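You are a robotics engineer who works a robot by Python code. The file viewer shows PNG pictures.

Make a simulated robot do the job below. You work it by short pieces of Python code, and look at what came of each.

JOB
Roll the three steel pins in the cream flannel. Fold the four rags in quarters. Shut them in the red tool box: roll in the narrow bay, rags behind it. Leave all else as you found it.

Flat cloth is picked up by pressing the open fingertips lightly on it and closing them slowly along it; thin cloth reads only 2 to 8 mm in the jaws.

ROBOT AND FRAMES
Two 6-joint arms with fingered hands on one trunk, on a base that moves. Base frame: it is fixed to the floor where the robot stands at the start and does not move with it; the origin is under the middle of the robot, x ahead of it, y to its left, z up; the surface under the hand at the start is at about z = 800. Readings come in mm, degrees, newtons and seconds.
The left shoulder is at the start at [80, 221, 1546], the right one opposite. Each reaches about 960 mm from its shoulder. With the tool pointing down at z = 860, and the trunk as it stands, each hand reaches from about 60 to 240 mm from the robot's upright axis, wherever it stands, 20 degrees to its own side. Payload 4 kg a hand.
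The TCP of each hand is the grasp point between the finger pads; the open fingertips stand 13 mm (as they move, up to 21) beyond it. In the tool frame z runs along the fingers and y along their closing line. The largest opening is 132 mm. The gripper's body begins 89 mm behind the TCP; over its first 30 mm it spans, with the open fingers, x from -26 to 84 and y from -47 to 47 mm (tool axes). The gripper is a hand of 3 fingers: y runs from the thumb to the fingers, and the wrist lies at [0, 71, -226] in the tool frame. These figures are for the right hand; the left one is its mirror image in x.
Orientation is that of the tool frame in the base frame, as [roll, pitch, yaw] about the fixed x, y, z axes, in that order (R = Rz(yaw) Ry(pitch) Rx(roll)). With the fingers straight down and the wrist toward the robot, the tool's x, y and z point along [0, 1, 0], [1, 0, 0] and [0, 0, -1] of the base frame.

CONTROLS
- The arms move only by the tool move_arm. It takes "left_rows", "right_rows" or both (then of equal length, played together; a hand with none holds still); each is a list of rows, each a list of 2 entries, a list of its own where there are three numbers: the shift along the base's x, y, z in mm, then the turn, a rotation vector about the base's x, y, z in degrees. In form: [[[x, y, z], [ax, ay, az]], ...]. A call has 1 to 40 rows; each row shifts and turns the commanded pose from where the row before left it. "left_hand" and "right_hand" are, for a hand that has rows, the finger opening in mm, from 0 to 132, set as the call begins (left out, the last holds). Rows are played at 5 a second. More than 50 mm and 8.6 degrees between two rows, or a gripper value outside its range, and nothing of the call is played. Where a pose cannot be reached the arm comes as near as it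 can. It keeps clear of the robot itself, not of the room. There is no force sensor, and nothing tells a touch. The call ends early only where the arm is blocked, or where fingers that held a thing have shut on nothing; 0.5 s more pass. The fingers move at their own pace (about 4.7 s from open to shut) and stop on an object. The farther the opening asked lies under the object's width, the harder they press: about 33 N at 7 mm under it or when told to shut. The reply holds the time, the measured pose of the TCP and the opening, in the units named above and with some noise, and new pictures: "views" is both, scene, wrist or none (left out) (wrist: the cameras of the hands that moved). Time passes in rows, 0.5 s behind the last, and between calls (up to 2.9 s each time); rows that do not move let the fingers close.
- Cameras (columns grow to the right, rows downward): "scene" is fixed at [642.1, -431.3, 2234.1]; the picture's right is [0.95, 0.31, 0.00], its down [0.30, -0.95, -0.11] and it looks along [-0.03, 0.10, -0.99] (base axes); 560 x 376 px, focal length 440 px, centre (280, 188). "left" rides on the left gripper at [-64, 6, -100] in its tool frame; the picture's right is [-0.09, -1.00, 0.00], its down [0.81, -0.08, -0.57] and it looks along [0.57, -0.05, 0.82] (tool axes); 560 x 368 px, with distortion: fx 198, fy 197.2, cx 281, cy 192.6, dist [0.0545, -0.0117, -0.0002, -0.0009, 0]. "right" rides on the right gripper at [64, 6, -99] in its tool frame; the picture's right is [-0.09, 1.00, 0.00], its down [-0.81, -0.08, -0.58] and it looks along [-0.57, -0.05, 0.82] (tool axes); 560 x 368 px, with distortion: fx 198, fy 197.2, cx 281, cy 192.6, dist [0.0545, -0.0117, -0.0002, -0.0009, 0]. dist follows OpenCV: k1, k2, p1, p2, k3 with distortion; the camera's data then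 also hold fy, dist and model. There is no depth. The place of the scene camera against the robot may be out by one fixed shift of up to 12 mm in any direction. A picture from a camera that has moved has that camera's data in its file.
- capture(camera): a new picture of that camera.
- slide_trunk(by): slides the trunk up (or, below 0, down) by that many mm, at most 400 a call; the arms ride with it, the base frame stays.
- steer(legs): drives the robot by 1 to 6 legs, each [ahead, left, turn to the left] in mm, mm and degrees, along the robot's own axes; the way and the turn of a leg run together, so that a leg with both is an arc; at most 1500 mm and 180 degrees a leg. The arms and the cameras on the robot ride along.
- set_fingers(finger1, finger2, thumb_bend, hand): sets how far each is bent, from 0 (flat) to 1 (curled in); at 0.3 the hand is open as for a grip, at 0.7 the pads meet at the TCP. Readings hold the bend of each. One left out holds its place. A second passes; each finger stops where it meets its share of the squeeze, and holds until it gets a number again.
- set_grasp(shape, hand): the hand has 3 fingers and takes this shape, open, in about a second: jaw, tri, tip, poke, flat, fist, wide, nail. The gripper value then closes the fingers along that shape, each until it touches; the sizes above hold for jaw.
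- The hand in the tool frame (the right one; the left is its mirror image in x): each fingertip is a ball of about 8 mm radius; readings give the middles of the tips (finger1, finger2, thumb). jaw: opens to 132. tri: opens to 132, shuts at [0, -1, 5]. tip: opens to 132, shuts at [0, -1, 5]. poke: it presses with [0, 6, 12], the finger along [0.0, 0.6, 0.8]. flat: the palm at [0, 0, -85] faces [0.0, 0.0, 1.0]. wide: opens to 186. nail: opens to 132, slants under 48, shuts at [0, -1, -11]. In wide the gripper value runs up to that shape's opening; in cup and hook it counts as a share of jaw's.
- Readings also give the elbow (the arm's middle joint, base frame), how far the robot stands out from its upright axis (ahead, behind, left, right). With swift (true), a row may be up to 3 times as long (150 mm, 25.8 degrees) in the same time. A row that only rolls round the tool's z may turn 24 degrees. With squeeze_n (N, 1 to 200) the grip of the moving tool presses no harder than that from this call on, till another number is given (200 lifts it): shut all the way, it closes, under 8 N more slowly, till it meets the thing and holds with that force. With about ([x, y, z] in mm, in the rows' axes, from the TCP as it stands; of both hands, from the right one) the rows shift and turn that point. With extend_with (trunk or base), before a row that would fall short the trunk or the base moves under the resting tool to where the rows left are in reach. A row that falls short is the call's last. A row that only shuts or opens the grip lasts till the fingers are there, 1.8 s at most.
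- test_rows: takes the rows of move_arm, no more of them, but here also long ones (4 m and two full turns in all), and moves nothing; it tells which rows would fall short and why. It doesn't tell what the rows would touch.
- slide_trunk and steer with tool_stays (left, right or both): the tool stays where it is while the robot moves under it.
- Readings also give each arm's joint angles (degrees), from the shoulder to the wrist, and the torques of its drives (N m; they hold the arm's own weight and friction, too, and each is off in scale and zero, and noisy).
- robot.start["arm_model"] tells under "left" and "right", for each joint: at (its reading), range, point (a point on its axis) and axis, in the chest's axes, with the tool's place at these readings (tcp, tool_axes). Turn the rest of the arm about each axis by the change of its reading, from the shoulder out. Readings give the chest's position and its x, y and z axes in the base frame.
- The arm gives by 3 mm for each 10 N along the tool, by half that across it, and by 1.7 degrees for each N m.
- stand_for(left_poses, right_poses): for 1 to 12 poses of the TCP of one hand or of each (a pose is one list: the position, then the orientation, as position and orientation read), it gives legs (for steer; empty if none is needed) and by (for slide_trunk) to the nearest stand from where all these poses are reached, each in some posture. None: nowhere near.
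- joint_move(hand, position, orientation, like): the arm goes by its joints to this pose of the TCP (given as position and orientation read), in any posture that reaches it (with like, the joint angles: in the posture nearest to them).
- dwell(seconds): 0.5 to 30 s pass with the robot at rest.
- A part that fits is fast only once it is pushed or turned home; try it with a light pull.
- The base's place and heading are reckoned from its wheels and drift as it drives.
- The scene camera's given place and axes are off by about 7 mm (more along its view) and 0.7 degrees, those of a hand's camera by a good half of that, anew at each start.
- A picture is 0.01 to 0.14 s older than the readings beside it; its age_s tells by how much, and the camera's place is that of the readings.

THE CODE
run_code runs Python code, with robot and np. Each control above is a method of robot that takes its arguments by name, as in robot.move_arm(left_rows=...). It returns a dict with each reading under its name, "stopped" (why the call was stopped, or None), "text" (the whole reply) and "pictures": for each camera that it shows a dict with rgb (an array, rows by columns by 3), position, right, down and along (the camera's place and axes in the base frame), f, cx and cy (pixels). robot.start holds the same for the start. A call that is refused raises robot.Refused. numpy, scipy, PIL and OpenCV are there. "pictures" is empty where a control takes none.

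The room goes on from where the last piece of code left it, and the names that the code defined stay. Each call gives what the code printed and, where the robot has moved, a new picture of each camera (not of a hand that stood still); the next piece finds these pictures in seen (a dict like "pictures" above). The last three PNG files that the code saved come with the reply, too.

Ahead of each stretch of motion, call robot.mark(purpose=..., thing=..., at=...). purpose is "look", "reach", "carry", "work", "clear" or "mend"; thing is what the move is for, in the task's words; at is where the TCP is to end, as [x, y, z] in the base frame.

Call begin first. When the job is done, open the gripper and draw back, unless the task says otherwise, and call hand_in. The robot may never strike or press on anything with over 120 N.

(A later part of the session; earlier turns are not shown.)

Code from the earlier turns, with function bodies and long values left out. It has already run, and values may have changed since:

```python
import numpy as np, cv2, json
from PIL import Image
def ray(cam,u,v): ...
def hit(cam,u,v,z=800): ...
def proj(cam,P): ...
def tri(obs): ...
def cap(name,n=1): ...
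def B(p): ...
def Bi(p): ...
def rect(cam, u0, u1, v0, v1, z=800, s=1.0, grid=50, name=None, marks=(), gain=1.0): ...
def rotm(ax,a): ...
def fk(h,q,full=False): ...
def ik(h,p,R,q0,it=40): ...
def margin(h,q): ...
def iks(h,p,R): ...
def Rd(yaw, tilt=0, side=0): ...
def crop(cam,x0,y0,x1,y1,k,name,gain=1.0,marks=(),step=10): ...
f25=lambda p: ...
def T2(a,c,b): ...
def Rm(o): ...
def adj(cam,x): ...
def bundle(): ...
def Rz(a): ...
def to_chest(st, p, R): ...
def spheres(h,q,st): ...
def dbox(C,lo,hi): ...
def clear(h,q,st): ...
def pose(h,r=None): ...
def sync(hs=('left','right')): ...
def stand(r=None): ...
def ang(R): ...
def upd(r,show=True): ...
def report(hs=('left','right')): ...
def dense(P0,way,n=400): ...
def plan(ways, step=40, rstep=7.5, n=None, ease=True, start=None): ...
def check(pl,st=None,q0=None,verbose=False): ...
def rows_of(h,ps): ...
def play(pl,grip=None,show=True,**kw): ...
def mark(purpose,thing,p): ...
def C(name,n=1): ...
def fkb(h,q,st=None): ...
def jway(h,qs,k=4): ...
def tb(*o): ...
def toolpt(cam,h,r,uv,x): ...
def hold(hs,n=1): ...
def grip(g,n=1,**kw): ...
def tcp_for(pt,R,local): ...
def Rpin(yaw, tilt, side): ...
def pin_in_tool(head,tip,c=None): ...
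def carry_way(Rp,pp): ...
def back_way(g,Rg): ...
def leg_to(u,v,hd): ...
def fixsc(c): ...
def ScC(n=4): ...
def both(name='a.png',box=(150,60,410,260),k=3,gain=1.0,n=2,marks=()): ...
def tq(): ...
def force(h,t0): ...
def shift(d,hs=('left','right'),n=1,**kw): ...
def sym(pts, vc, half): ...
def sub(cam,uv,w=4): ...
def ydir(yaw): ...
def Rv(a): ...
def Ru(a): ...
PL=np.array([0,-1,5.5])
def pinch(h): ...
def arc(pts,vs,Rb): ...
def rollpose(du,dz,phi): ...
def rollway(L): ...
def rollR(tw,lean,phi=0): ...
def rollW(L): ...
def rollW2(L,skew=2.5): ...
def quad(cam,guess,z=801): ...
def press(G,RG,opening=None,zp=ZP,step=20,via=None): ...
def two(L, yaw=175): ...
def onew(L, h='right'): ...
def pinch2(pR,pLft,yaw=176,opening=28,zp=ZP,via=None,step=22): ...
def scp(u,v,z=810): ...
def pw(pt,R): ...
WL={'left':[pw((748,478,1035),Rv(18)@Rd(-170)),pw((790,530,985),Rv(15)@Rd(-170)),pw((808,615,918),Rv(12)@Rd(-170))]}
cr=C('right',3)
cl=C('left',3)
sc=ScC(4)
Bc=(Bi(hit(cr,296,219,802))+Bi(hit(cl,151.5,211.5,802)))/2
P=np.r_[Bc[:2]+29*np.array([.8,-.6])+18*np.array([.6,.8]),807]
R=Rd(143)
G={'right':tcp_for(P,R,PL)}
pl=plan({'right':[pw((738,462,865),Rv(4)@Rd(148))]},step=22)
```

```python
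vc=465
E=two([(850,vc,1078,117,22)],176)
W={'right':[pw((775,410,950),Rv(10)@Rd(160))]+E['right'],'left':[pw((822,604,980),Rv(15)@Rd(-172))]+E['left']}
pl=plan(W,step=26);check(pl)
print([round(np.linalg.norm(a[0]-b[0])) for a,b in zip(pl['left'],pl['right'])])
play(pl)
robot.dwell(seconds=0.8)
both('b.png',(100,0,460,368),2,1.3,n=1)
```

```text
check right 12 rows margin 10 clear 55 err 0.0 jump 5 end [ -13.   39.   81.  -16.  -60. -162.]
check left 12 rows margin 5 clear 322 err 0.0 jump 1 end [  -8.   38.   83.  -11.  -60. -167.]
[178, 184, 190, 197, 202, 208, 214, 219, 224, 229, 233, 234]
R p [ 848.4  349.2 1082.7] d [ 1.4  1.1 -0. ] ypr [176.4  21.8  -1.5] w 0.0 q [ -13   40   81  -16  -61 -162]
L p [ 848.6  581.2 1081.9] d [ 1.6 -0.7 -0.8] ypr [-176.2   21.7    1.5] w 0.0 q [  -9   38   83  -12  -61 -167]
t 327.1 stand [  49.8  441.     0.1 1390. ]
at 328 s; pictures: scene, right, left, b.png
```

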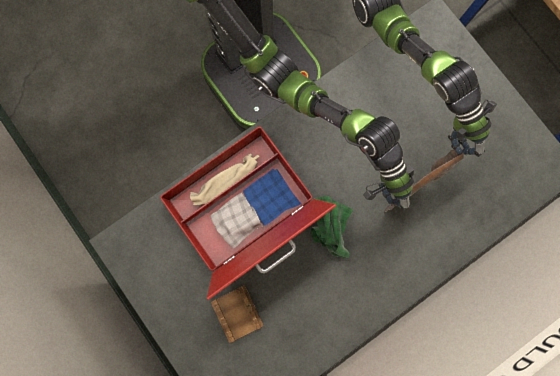

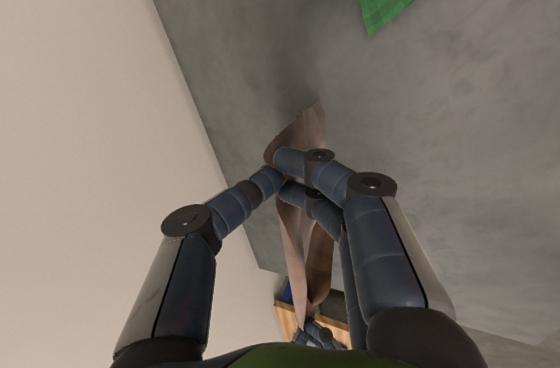

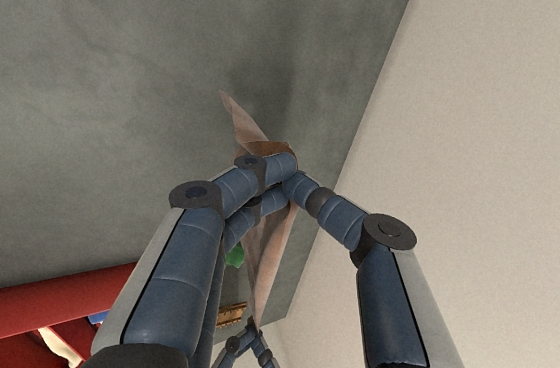

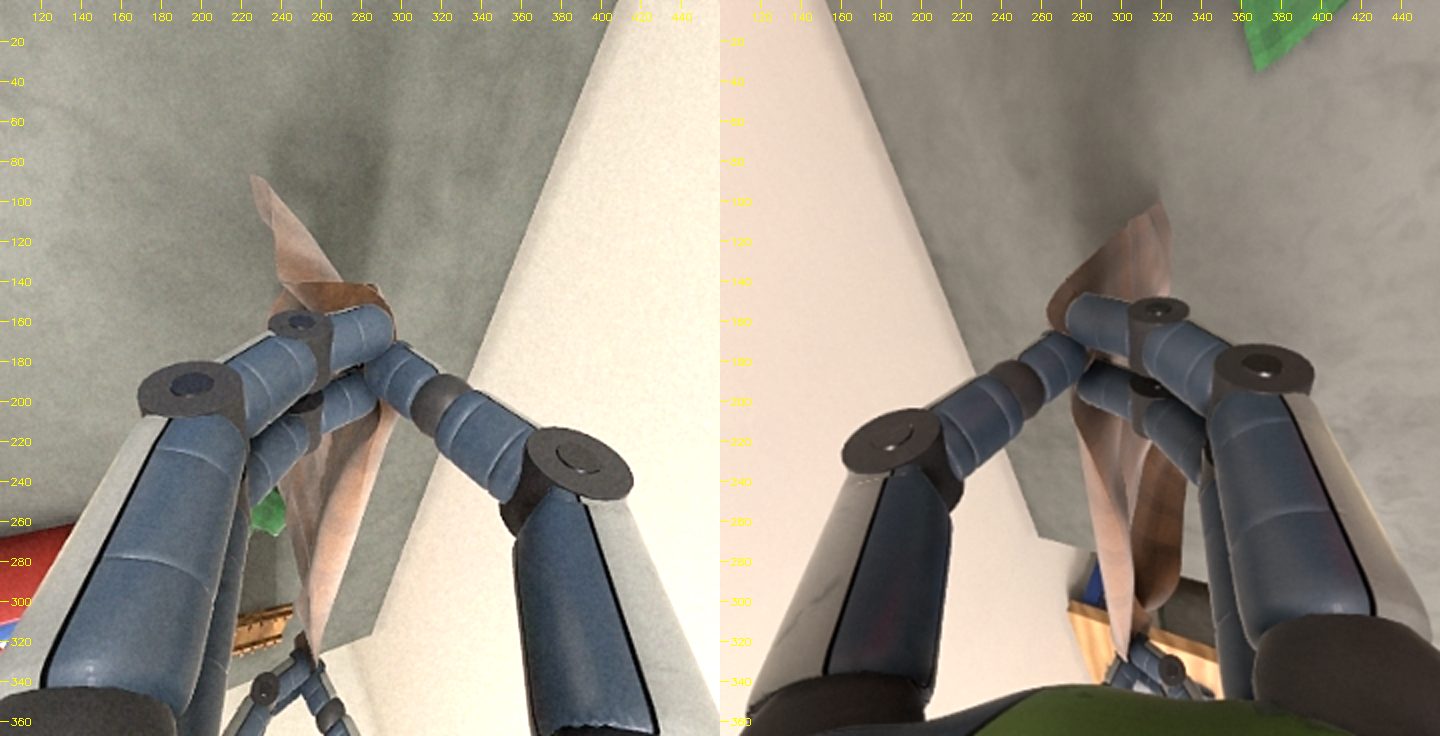

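```python
cr=C('right',3);cl=C('left',3);sc=ScC(4)
a=crop(cl,200,70,330,350,4,None,1.3,step=20);b=crop(cr,240,70,370,350,4,None,1.5,step=20)
Image.fromarray(np.hstack([a,b])).save('a.png')
rect(sc,760,940,320,680,900,3,name='c.png',gain=1.5,grid=20);
for z in (810,830,850):
    print(z,Bi(hit(cl,224,88,z)),Bi(hit(cr,319,100,z)))
```

```text
810 [857.5 583.4 810. ] [884.1 362.3 810. ]
830 [854.4 586.8 830. ] [879.2 358.1 830. ]
850 [851.2 590.2 850. ] [874.3 353.9 850. ]
at 329 s; pictures: a.png, c.png
```

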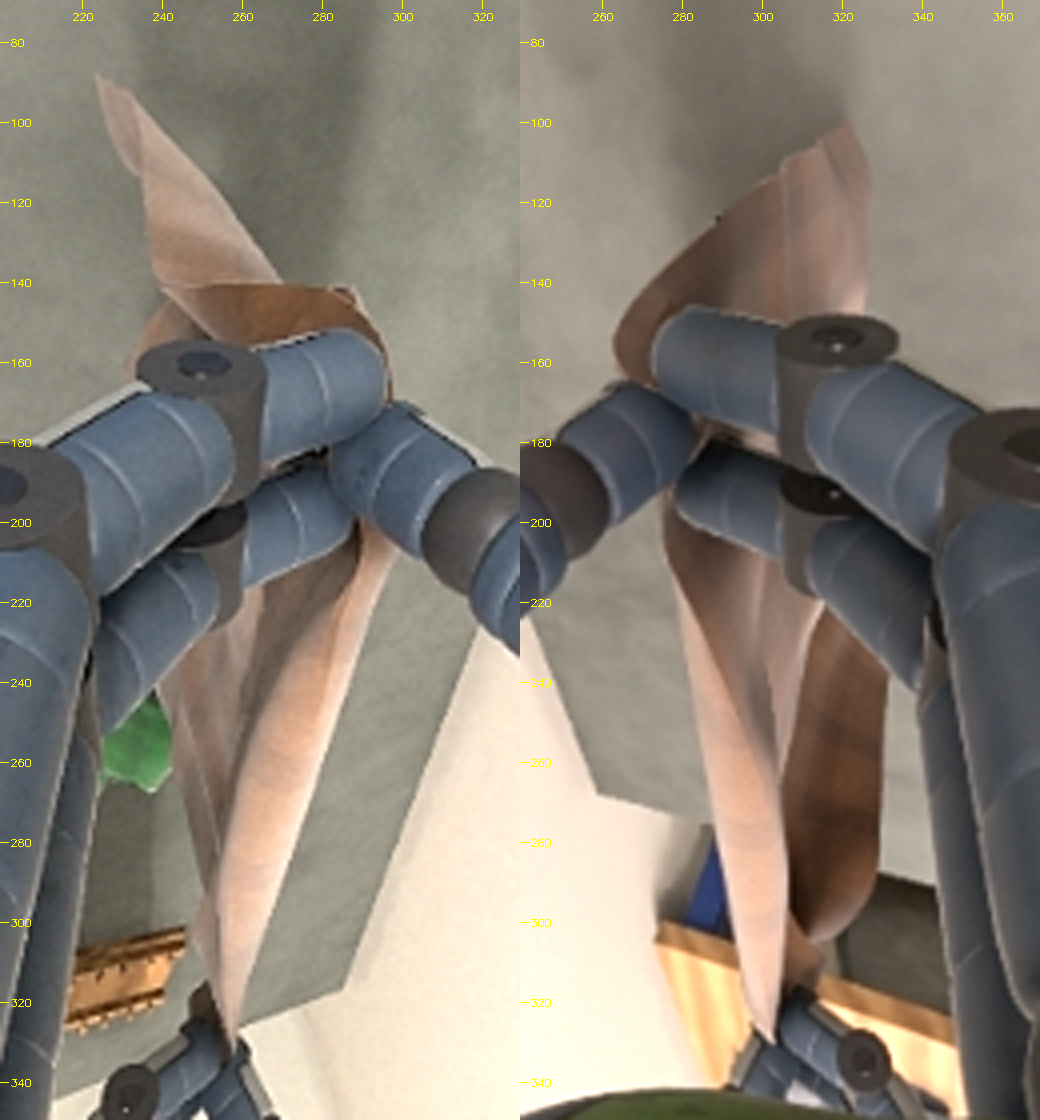

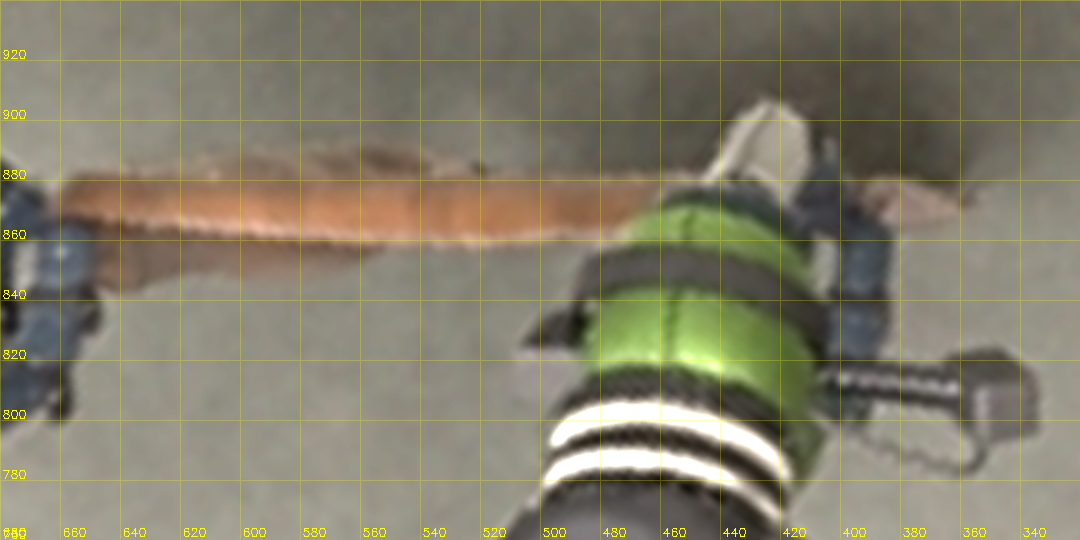

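```python
LD=[(838,vc,1052,118,22),(790,vc,1005,118,22),(730,vc,945,118,24),(670,vc,888,118,28),(618,vc,845,118,34),(585,vc,822,118,40)]
pl=plan(two(LD,176),step=22);check(pl)
play(pl)
both('b.png',(60,0,500,330),2,1.3)
rect(ScC(4),540,900,280,660,802,2.5,name='a.png',gain=1.3,grid=20);
```

```text
check right 19 rows margin 10 clear 52 err 0.0 jump 12 end [-28. -14. 100. -78. -31. -96.]
check left 19 rows margin 5 clear 318 err 0.0 jump 15 end [ -18.  -17.  102.  -75.  -21. -100.]
R p [582.2 348.3 825.6] d [1.5 1.3 0. ] ypr [177.1  39.6  -2.6] w 0.0 q [-27 -14 100 -77 -30 -97]
L p [582.1 581.7 826.1] d [ 1.4 -1.2  0.5] ypr [-176.8   39.9    2.5] w 0.0 q [ -19  -16  102  -75  -22 -100]
t 333.7 stand [  49.8  441.     0.1 1390. ]
at 334 s; pictures: scene, right, left, b.png, a.png
```

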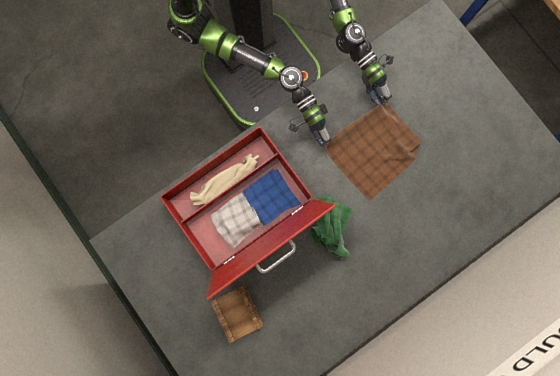

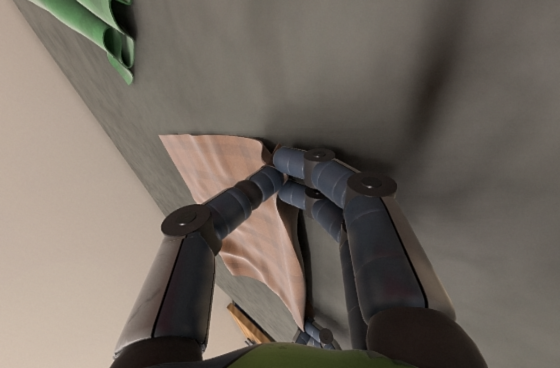

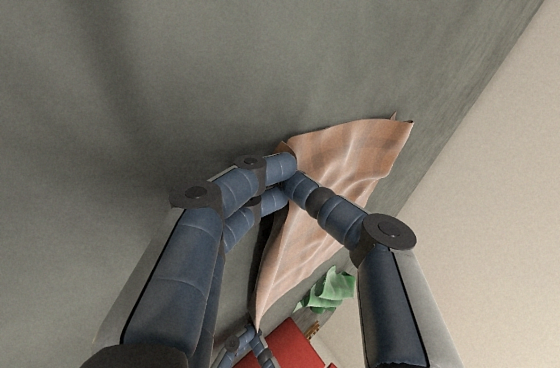

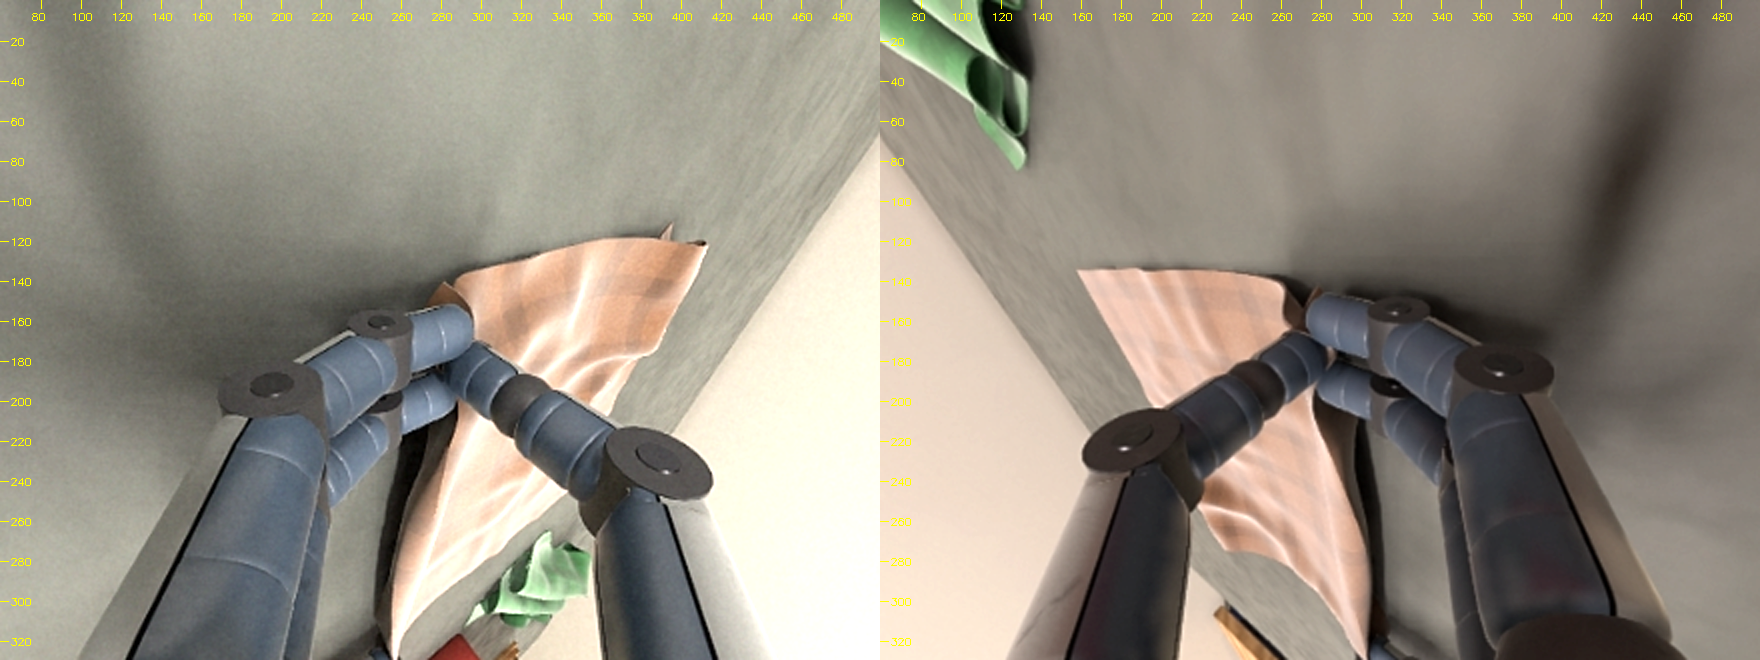

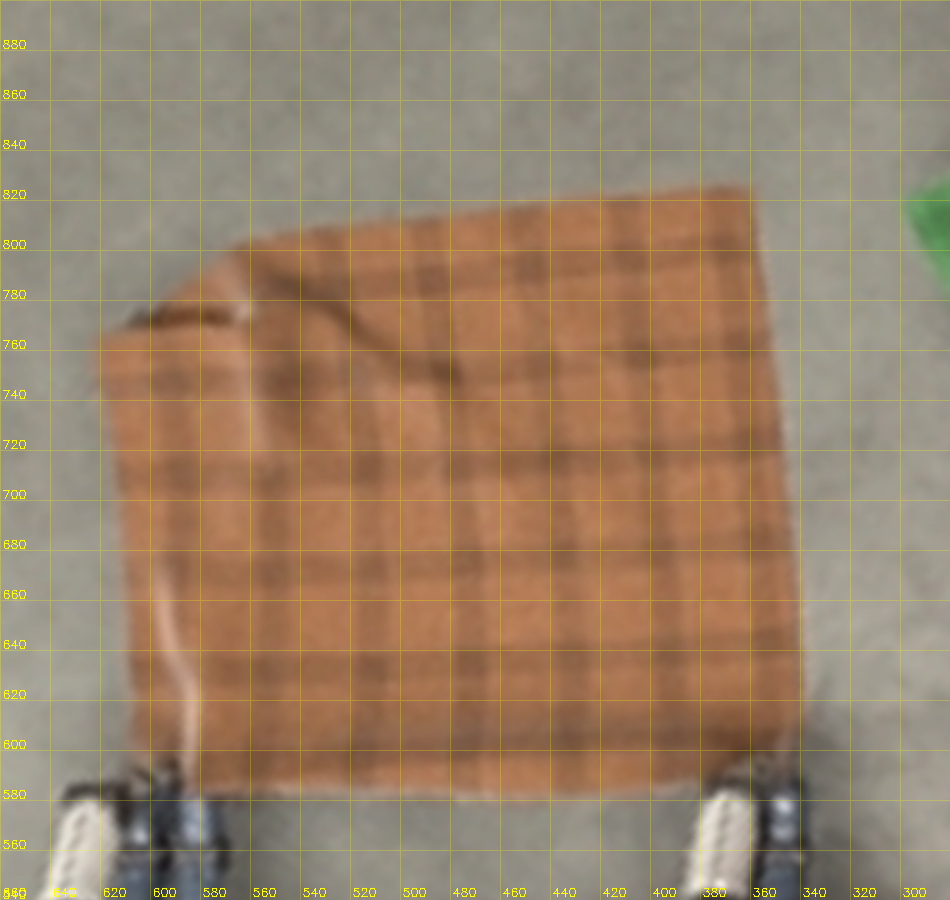

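```python
mark('clear','brown rag',(565,348,850))
grip({'left':17,'right':17},2,show=False)
A=two([(567,vc,829,118,39),(562,vc,858,118,31),(615,470,876,117,16,-2),(672,475,858,116,3,-5)],176)
pl=plan(A,step=28);check(pl)
p1={h:pl[h][:4] for h in pl};p2={h:pl[h][4:] for h in pl}
play(p1,show=False)
mark('reach','brown rag, middle line',(687,360,813))
play(p2,grip={'right':28,'left':28})
cr=C('right',4);cl=C('left',4)
rect(ScC(4),520,860,300,660,802,2.5,name='a.png',gain=1.3,grid=20);
a=rect(cl,520,860,310,650,802,2.5,gain=1.1,grid=20);b=rect(cr,520,860,310,650,802,2.5,gain=1.4,grid=20)
Image.fromarray(np.hstack([a,b])).save('b.png')
```

```text
check right 9 rows margin 16 clear 57 err 0.0 jump 18 end [ -17.   17.   87.  -16.  -63. -156.]
check left 9 rows margin 6 clear 320 err 0.0 jump 21 end [  -9.   13.   92.  -10.  -63. -166.]
R p [675.8 359.3 863. ] d [ 0.1  0.2 -0.4] ypr [175.9   3.   -0.1] w 26.6 q [ -17   16   87  -16  -64 -157]
L p [665.8 591.3 863. ] d [ 0.1  0.4 -0.4] ypr [-175.8    3.1    0.1] w 26.9 q [ -10   13   92  -10  -63 -165]
t 338.0 stand [  49.8  441.1    0.1 1390. ]
at 338 s; pictures: scene, right, left, a.png, b.png
```

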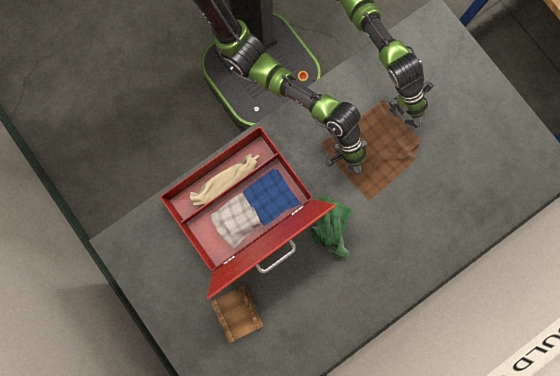

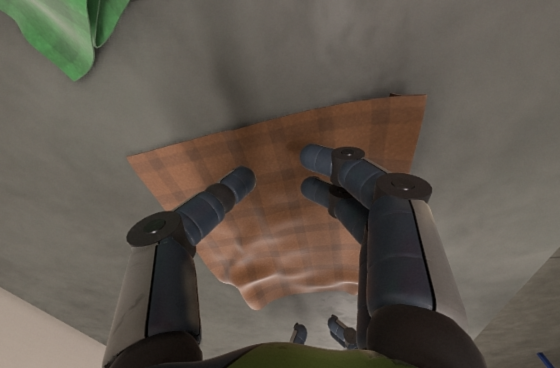

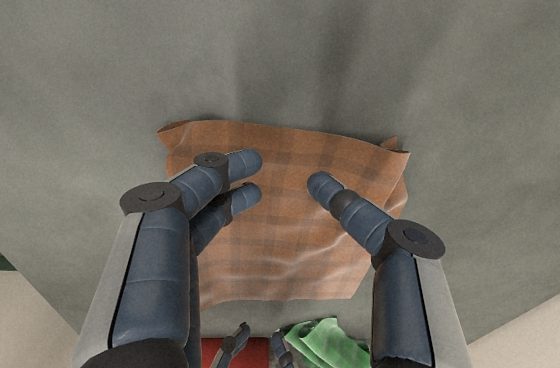

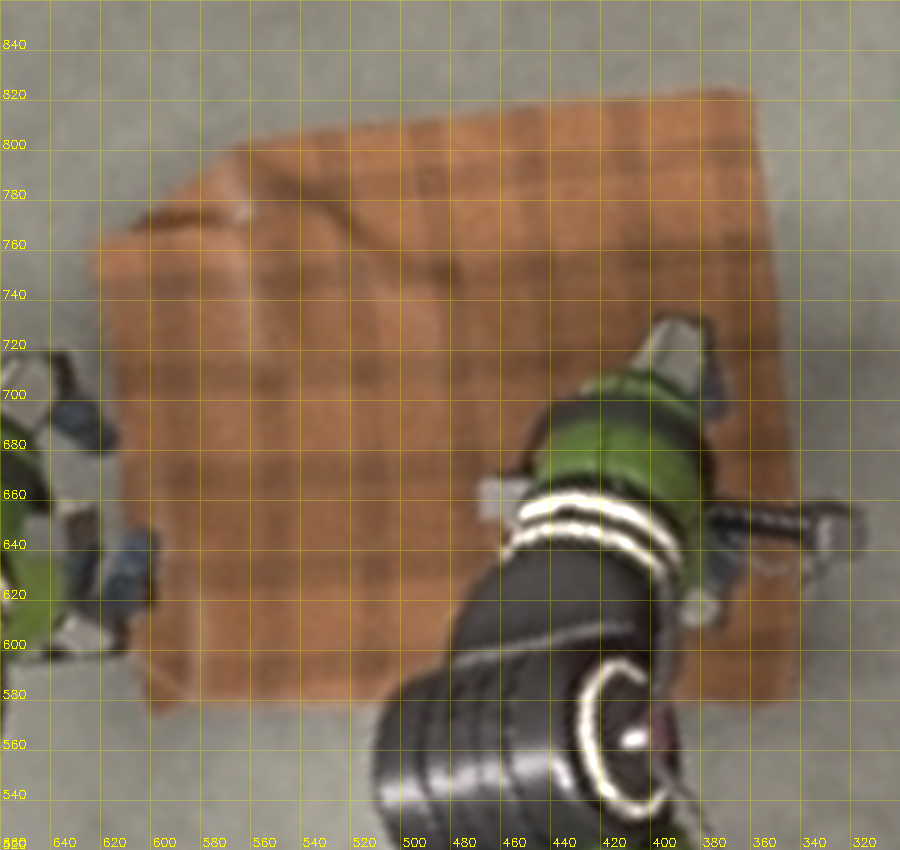

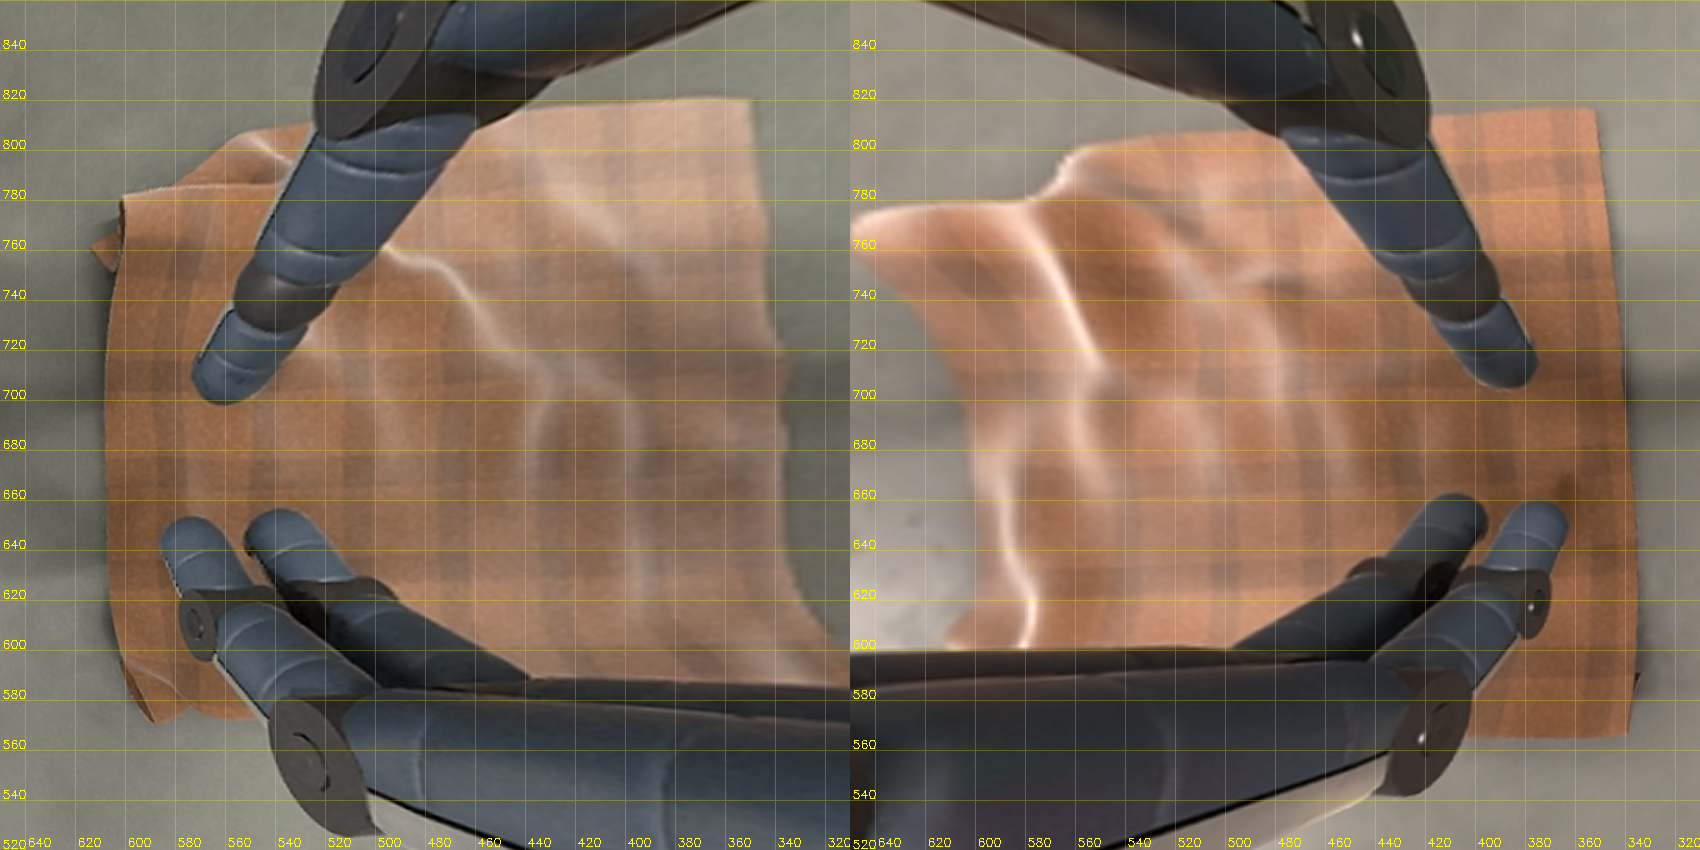

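```python
pinch2((680.5,356),(676,590),opening=None,step=18)
grip({'left':0,'right':0},4,squeeze_n=20)
mark('work','brown rag, first fold',(580,350,826))
pl=plan(two([(682,473,845,117,3,-2),(694,471,895,117,6,-1)],176),step=20)
check(pl);play(pl)
both('b.png',(100,30,460,330),2,1.3)
```

```text
check right 7 rows margin 16 clear 68 err 0.0 jump 3 end [ -17.   18.   76.  -15.  -58. -155.]
check left 7 rows margin 7 clear 335 err 0.0 jump 3 end [  -9.   15.   81.  -10.  -57. -165.]
R p [680.6 356.7 815.2] d [1.1 0.6 2.4] ypr [175.9   0.1   0. ] w 27.3 q [ -16   19   77  -16  -58 -156]
L p [675.5 590.  814.7] d [0.5 0.1 1.9] ypr [-175.9    0.3   -0.1] w 27.6 q [ -10   16   81  -10  -58 -164]
t 339.7 stand [  49.8  441.     0.1 1390.2]
L p [676.2 589.8 814.8] d [ 1.2 -0.1  2. ] ypr [-175.9    0.3   -0.1] w 0.0 q [ -10   16   81  -10  -58 -164]
R p [681.  356.7 815.1] d [1.5 0.6 2.3] ypr [175.9   0.    0. ] w 0.0 q [ -16   19   77  -15  -58 -156]
t 342.4 stand [  49.8  441.     0.1 1390. ]
check right 7 rows margin 14 clear 70 err 0.0 jump 3 end [ -17.   18.   90.  -16.  -65. -158.]
check left 7 rows margin 6 clear 336 err 0.0 jump 3 end [  -9.   16.   93.  -10.  -64. -166.]
R p [694.8 354.8 899.8] d [ 1.4  0.8 -0.6] ypr [175.9   5.5  -0.2] w 0.0 q [ -16   18   90  -16  -66 -158]
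L p [692.3 588.1 899.9] d [ 0.8  0.2 -0.5] ypr [-175.9    5.7    0.5] w 0.0 q [ -10   16   93  -10  -65 -165]
t 344.4 stand [  49.8  441.     0.1 1390. ]
at 345 s; pictures: scene, right, left, b.png
```

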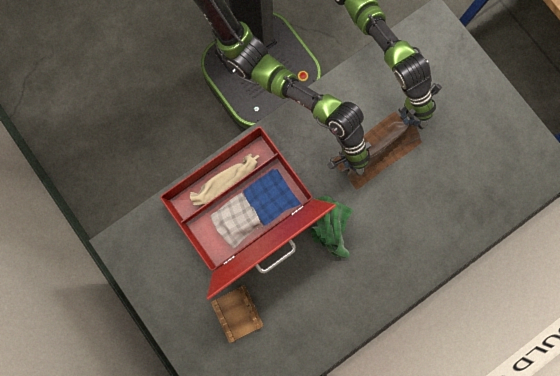

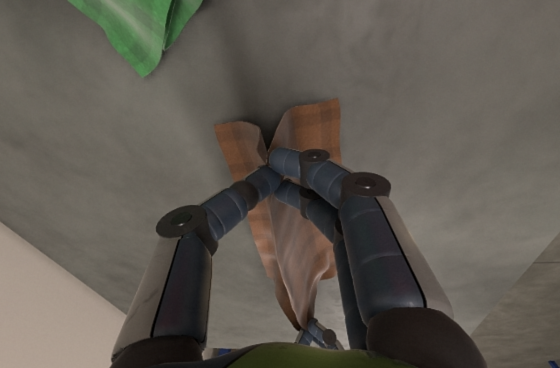

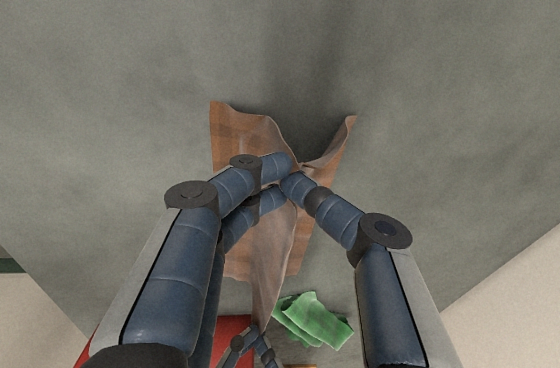

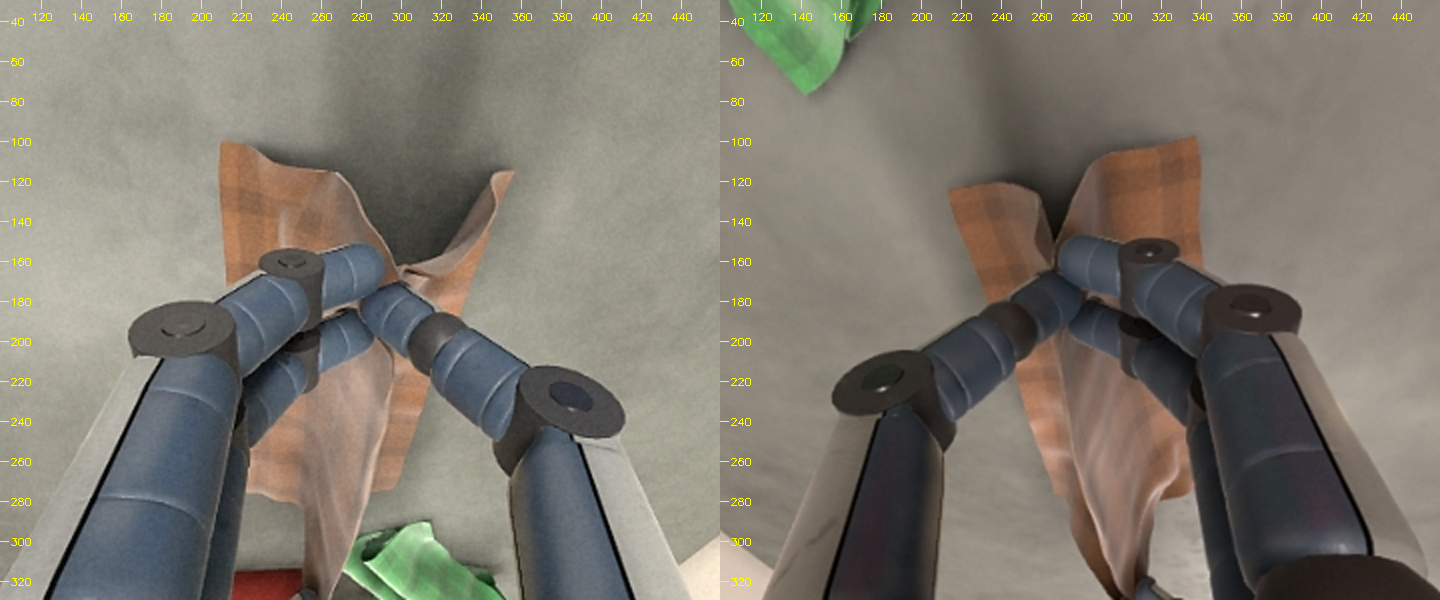

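```python
vc=468
pl=plan(two([(712,469,935,117.5,7,0),(724,vc,962,118,8,0)],176),step=18)
check(pl);play(pl)
cr=C('right',2);cl=C('left',2)
a=crop(cl,220,70,350,350,4,None,1.3,step=20);b=crop(cr,220,70,350,350,4,None,1.5,step=20)
Image.fromarray(np.hstack([a,b])).save('a.png')
```

```text
check right 6 rows margin 11 clear 69 err 0.0 jump 1 end [ -15.   24.   93.  -15.  -71. -161.]
check left 6 rows margin 5 clear 335 err 0.0 jump 1 end [  -9.   22.   95.  -10.  -70. -167.]
R p [722.8 350.9 966.8] d [ 0.6  0.9 -0.5] ypr [176.    8.   -0.5] w 0.0 q [ -15   24   93  -15  -71 -161]
L p [723.3 585.9 966.5] d [ 1.  -0.  -0.8] ypr [-175.8    7.9    0.3] w 0.0 q [ -10   22   95  -11  -71 -167]
t 349.5 stand [  49.8  441.     0.1 1390. ]
at 350 s; pictures: scene, right, left, a.png
```

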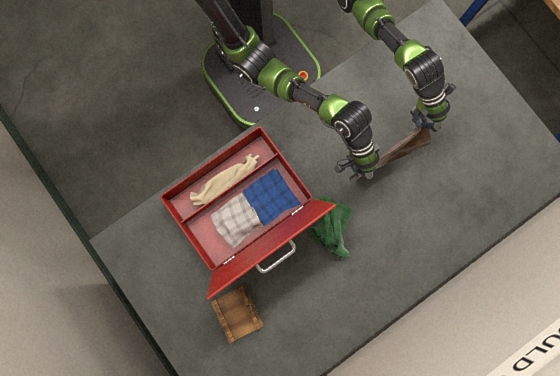

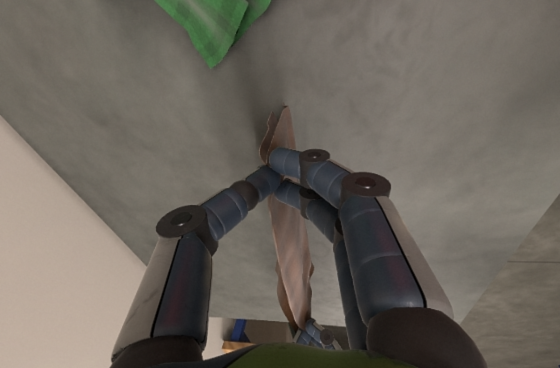

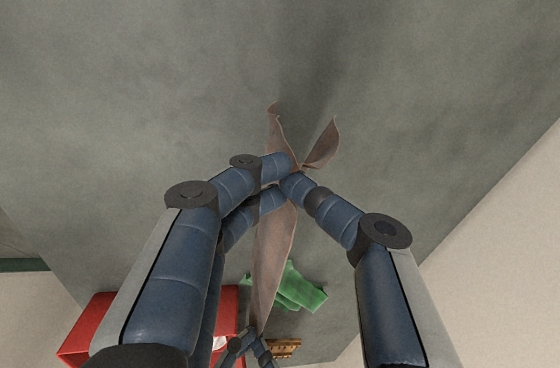

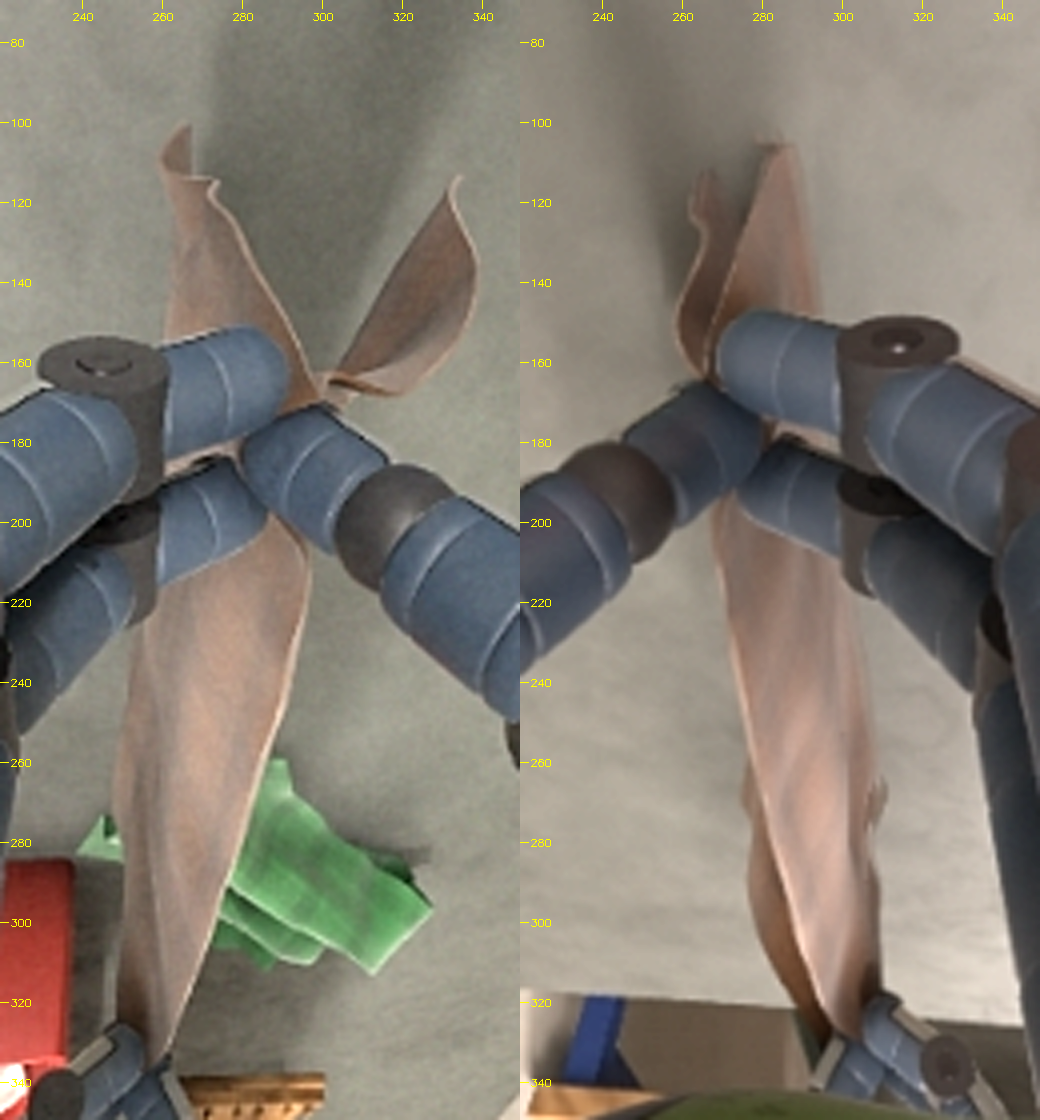

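```python
LD=[(718,vc,938,118,9),(685,vc,912,118,14),(646,vc,882,118,22),(609,vc,846,118,33),(578,vc,821,118,40)]
pl=plan(two(LD,176),step=17)
check(pl)
play(pl)
both('b.png',(140,60,420,330),3,1.2)
rect(ScC(4),520,780,290,650,802,2.5,name='a.png',gain=1.3,grid=20);
```

```text
check right 15 rows margin 11 clear 60 err 0.0 jump 11 end [-29. -15. 100. -78. -32. -95.]
check left 15 rows margin 5 clear 321 err 0.0 jump 14 end [-18. -18. 103. -76. -21. -99.]
R p [575.1 351.2 824.4] d [ 1.4  1.1 -0.2] ypr [176.8  39.7  -2.5] w 0.0 q [-29 -14 100 -78 -32 -95]
L p [574.9 585.5 823.7] d [ 1.2 -0.4 -0.9] ypr [-176.9   40.     2.7] w 0.0 q [-18 -18 102 -76 -21 -98]
t 356.0 stand [  49.8  441.     0.1 1390. ]
at 357 s; pictures: scene, right, left, b.png, a.png
```

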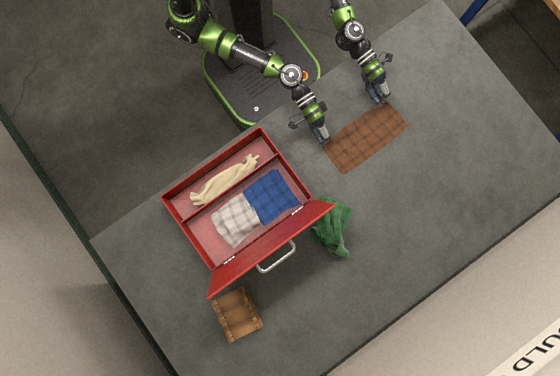

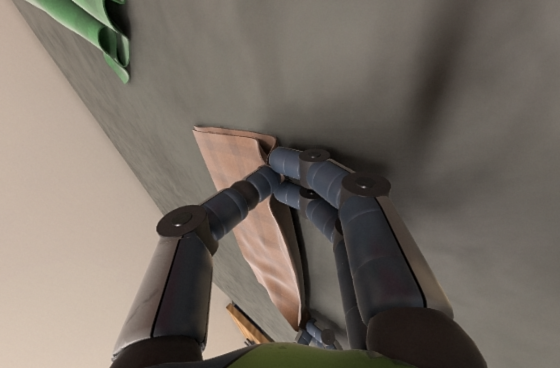

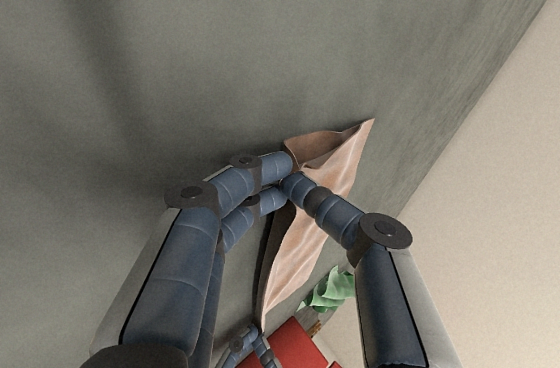

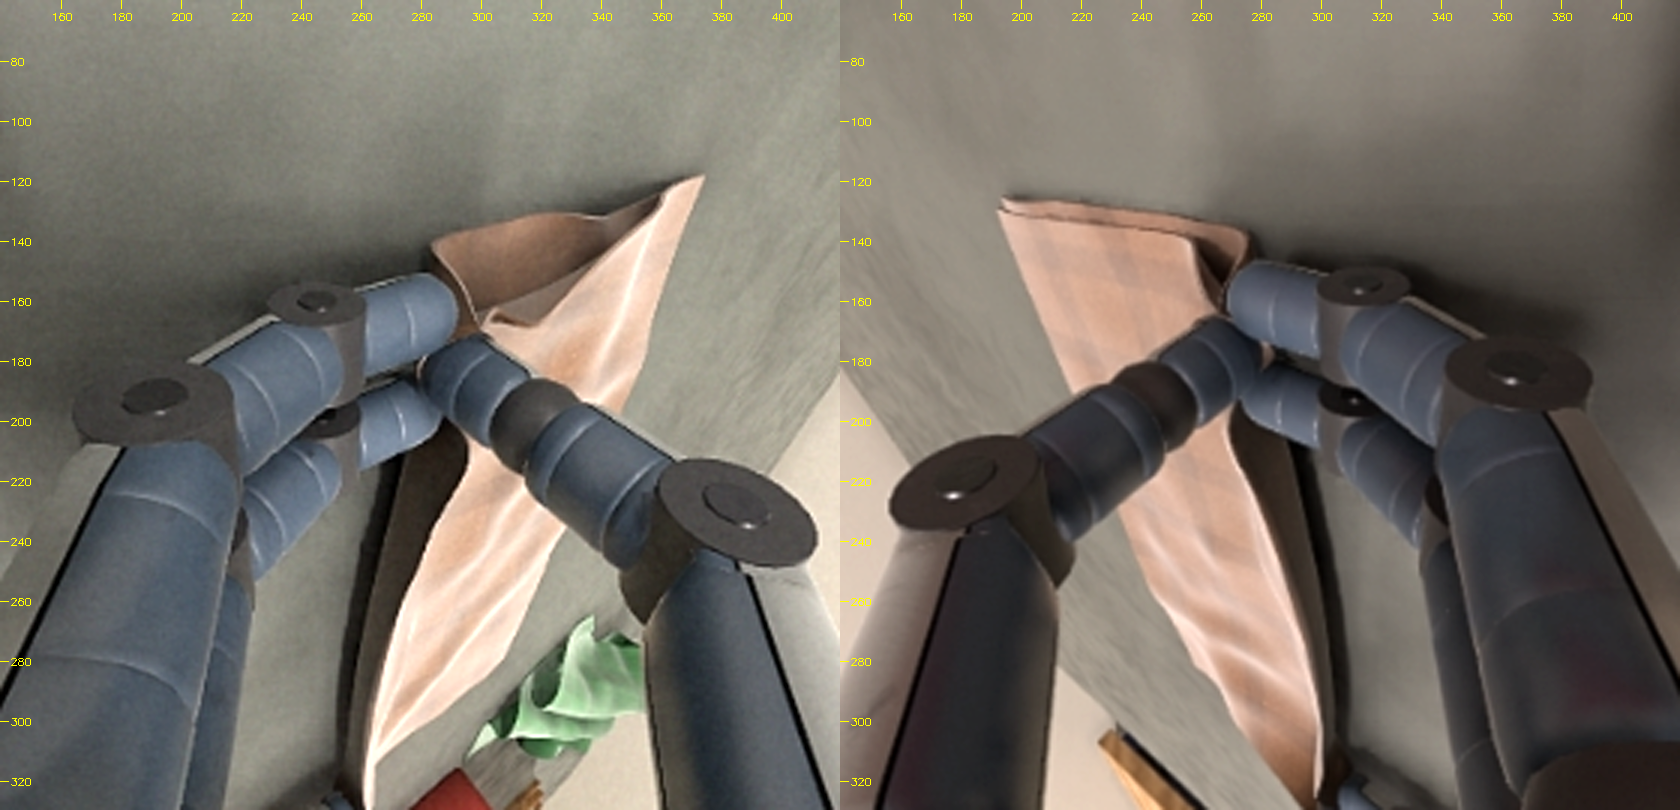

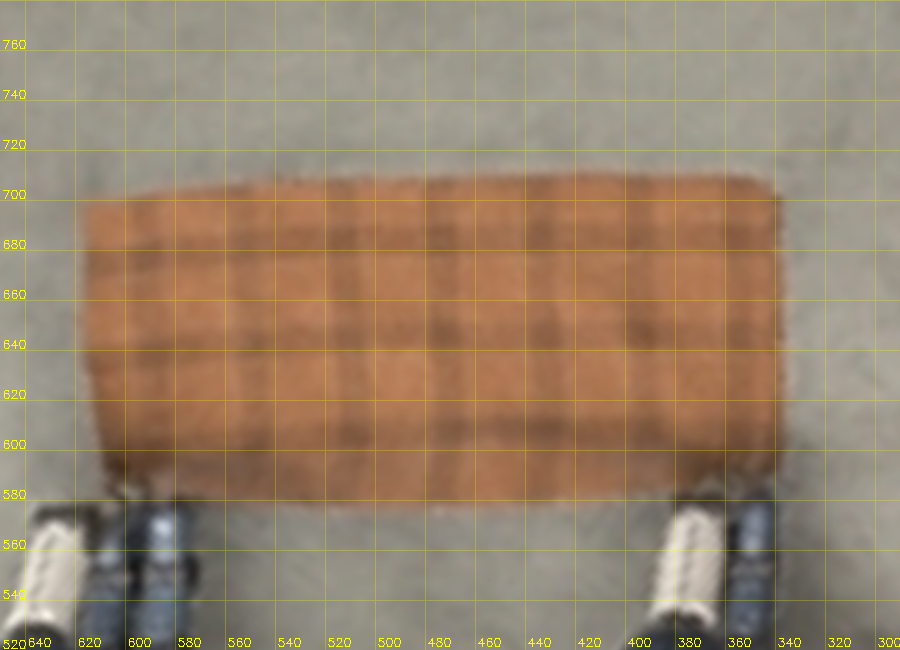

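```python
mark('clear','brown rag',(555,350,860))
grip({'left':17,'right':17},2,show=False)
A=two([(560,vc,829,118,39),(551,vc,862,120,30)],176)
W={'right':A['right']+[(np.array([592,390,890.]),Rd(135,8)),(np.array([630,455,866.]),Rd(98,0))],
   'left':A['left']+[(np.array([560,630,890.]),Rv(18)@Rd(-172)),(np.array([572,672,900.]),Rv(8)@Rd(-168))]}
pl=plan(W,step=30)
check(pl)
p1={h:pl[h][:4] for h in pl};p2={h:pl[h][4:] for h in pl}
play(p1,show=False)
mark('reach','brown rag, middle',(635,472,813))
play(p2,grip={'right':28,'left':28})
cr=C('right',4);cl=C('left',4)
rect(ScC(4),520,760,300,650,802,2.5,name='a.png',gain=1.2,grid=20);
a=rect(cr,530,750,310,640,803,2.5,gain=1.3,grid=20);b=rect(cl,530,750,310,640,803,2.5,gain=1.1,grid=20)
Image.fromarray(np.vstack([a,b])).save('b.png')
```

```text
check right 16 rows margin 5 clear 60 err 0.0 jump 17 end [ -32.   32.   63.  -38. -110.  -75.]
check left 16 rows margin 5 clear 324 err 0.0 jump 22 end [  -1.   -4.  117.   -9.  -66. -167.]
R p [631.4 455.9 865. ] d [ 1.4  0.9 -1. ] ypr [98.1  0.   0.1] w 29.0 q [ -32   32   64  -39 -110  -75]
L p [572.7 672.  899.2] d [ 0.7 -0.  -0.8] ypr [-168.2    7.8    1.5] w 29.0 q [  -1   -4  117   -9  -66 -166]
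t 363.5 stand [  49.8  441.     0.1 1390. ]
at 364 s; pictures: scene, right, left, a.png, b.png
```

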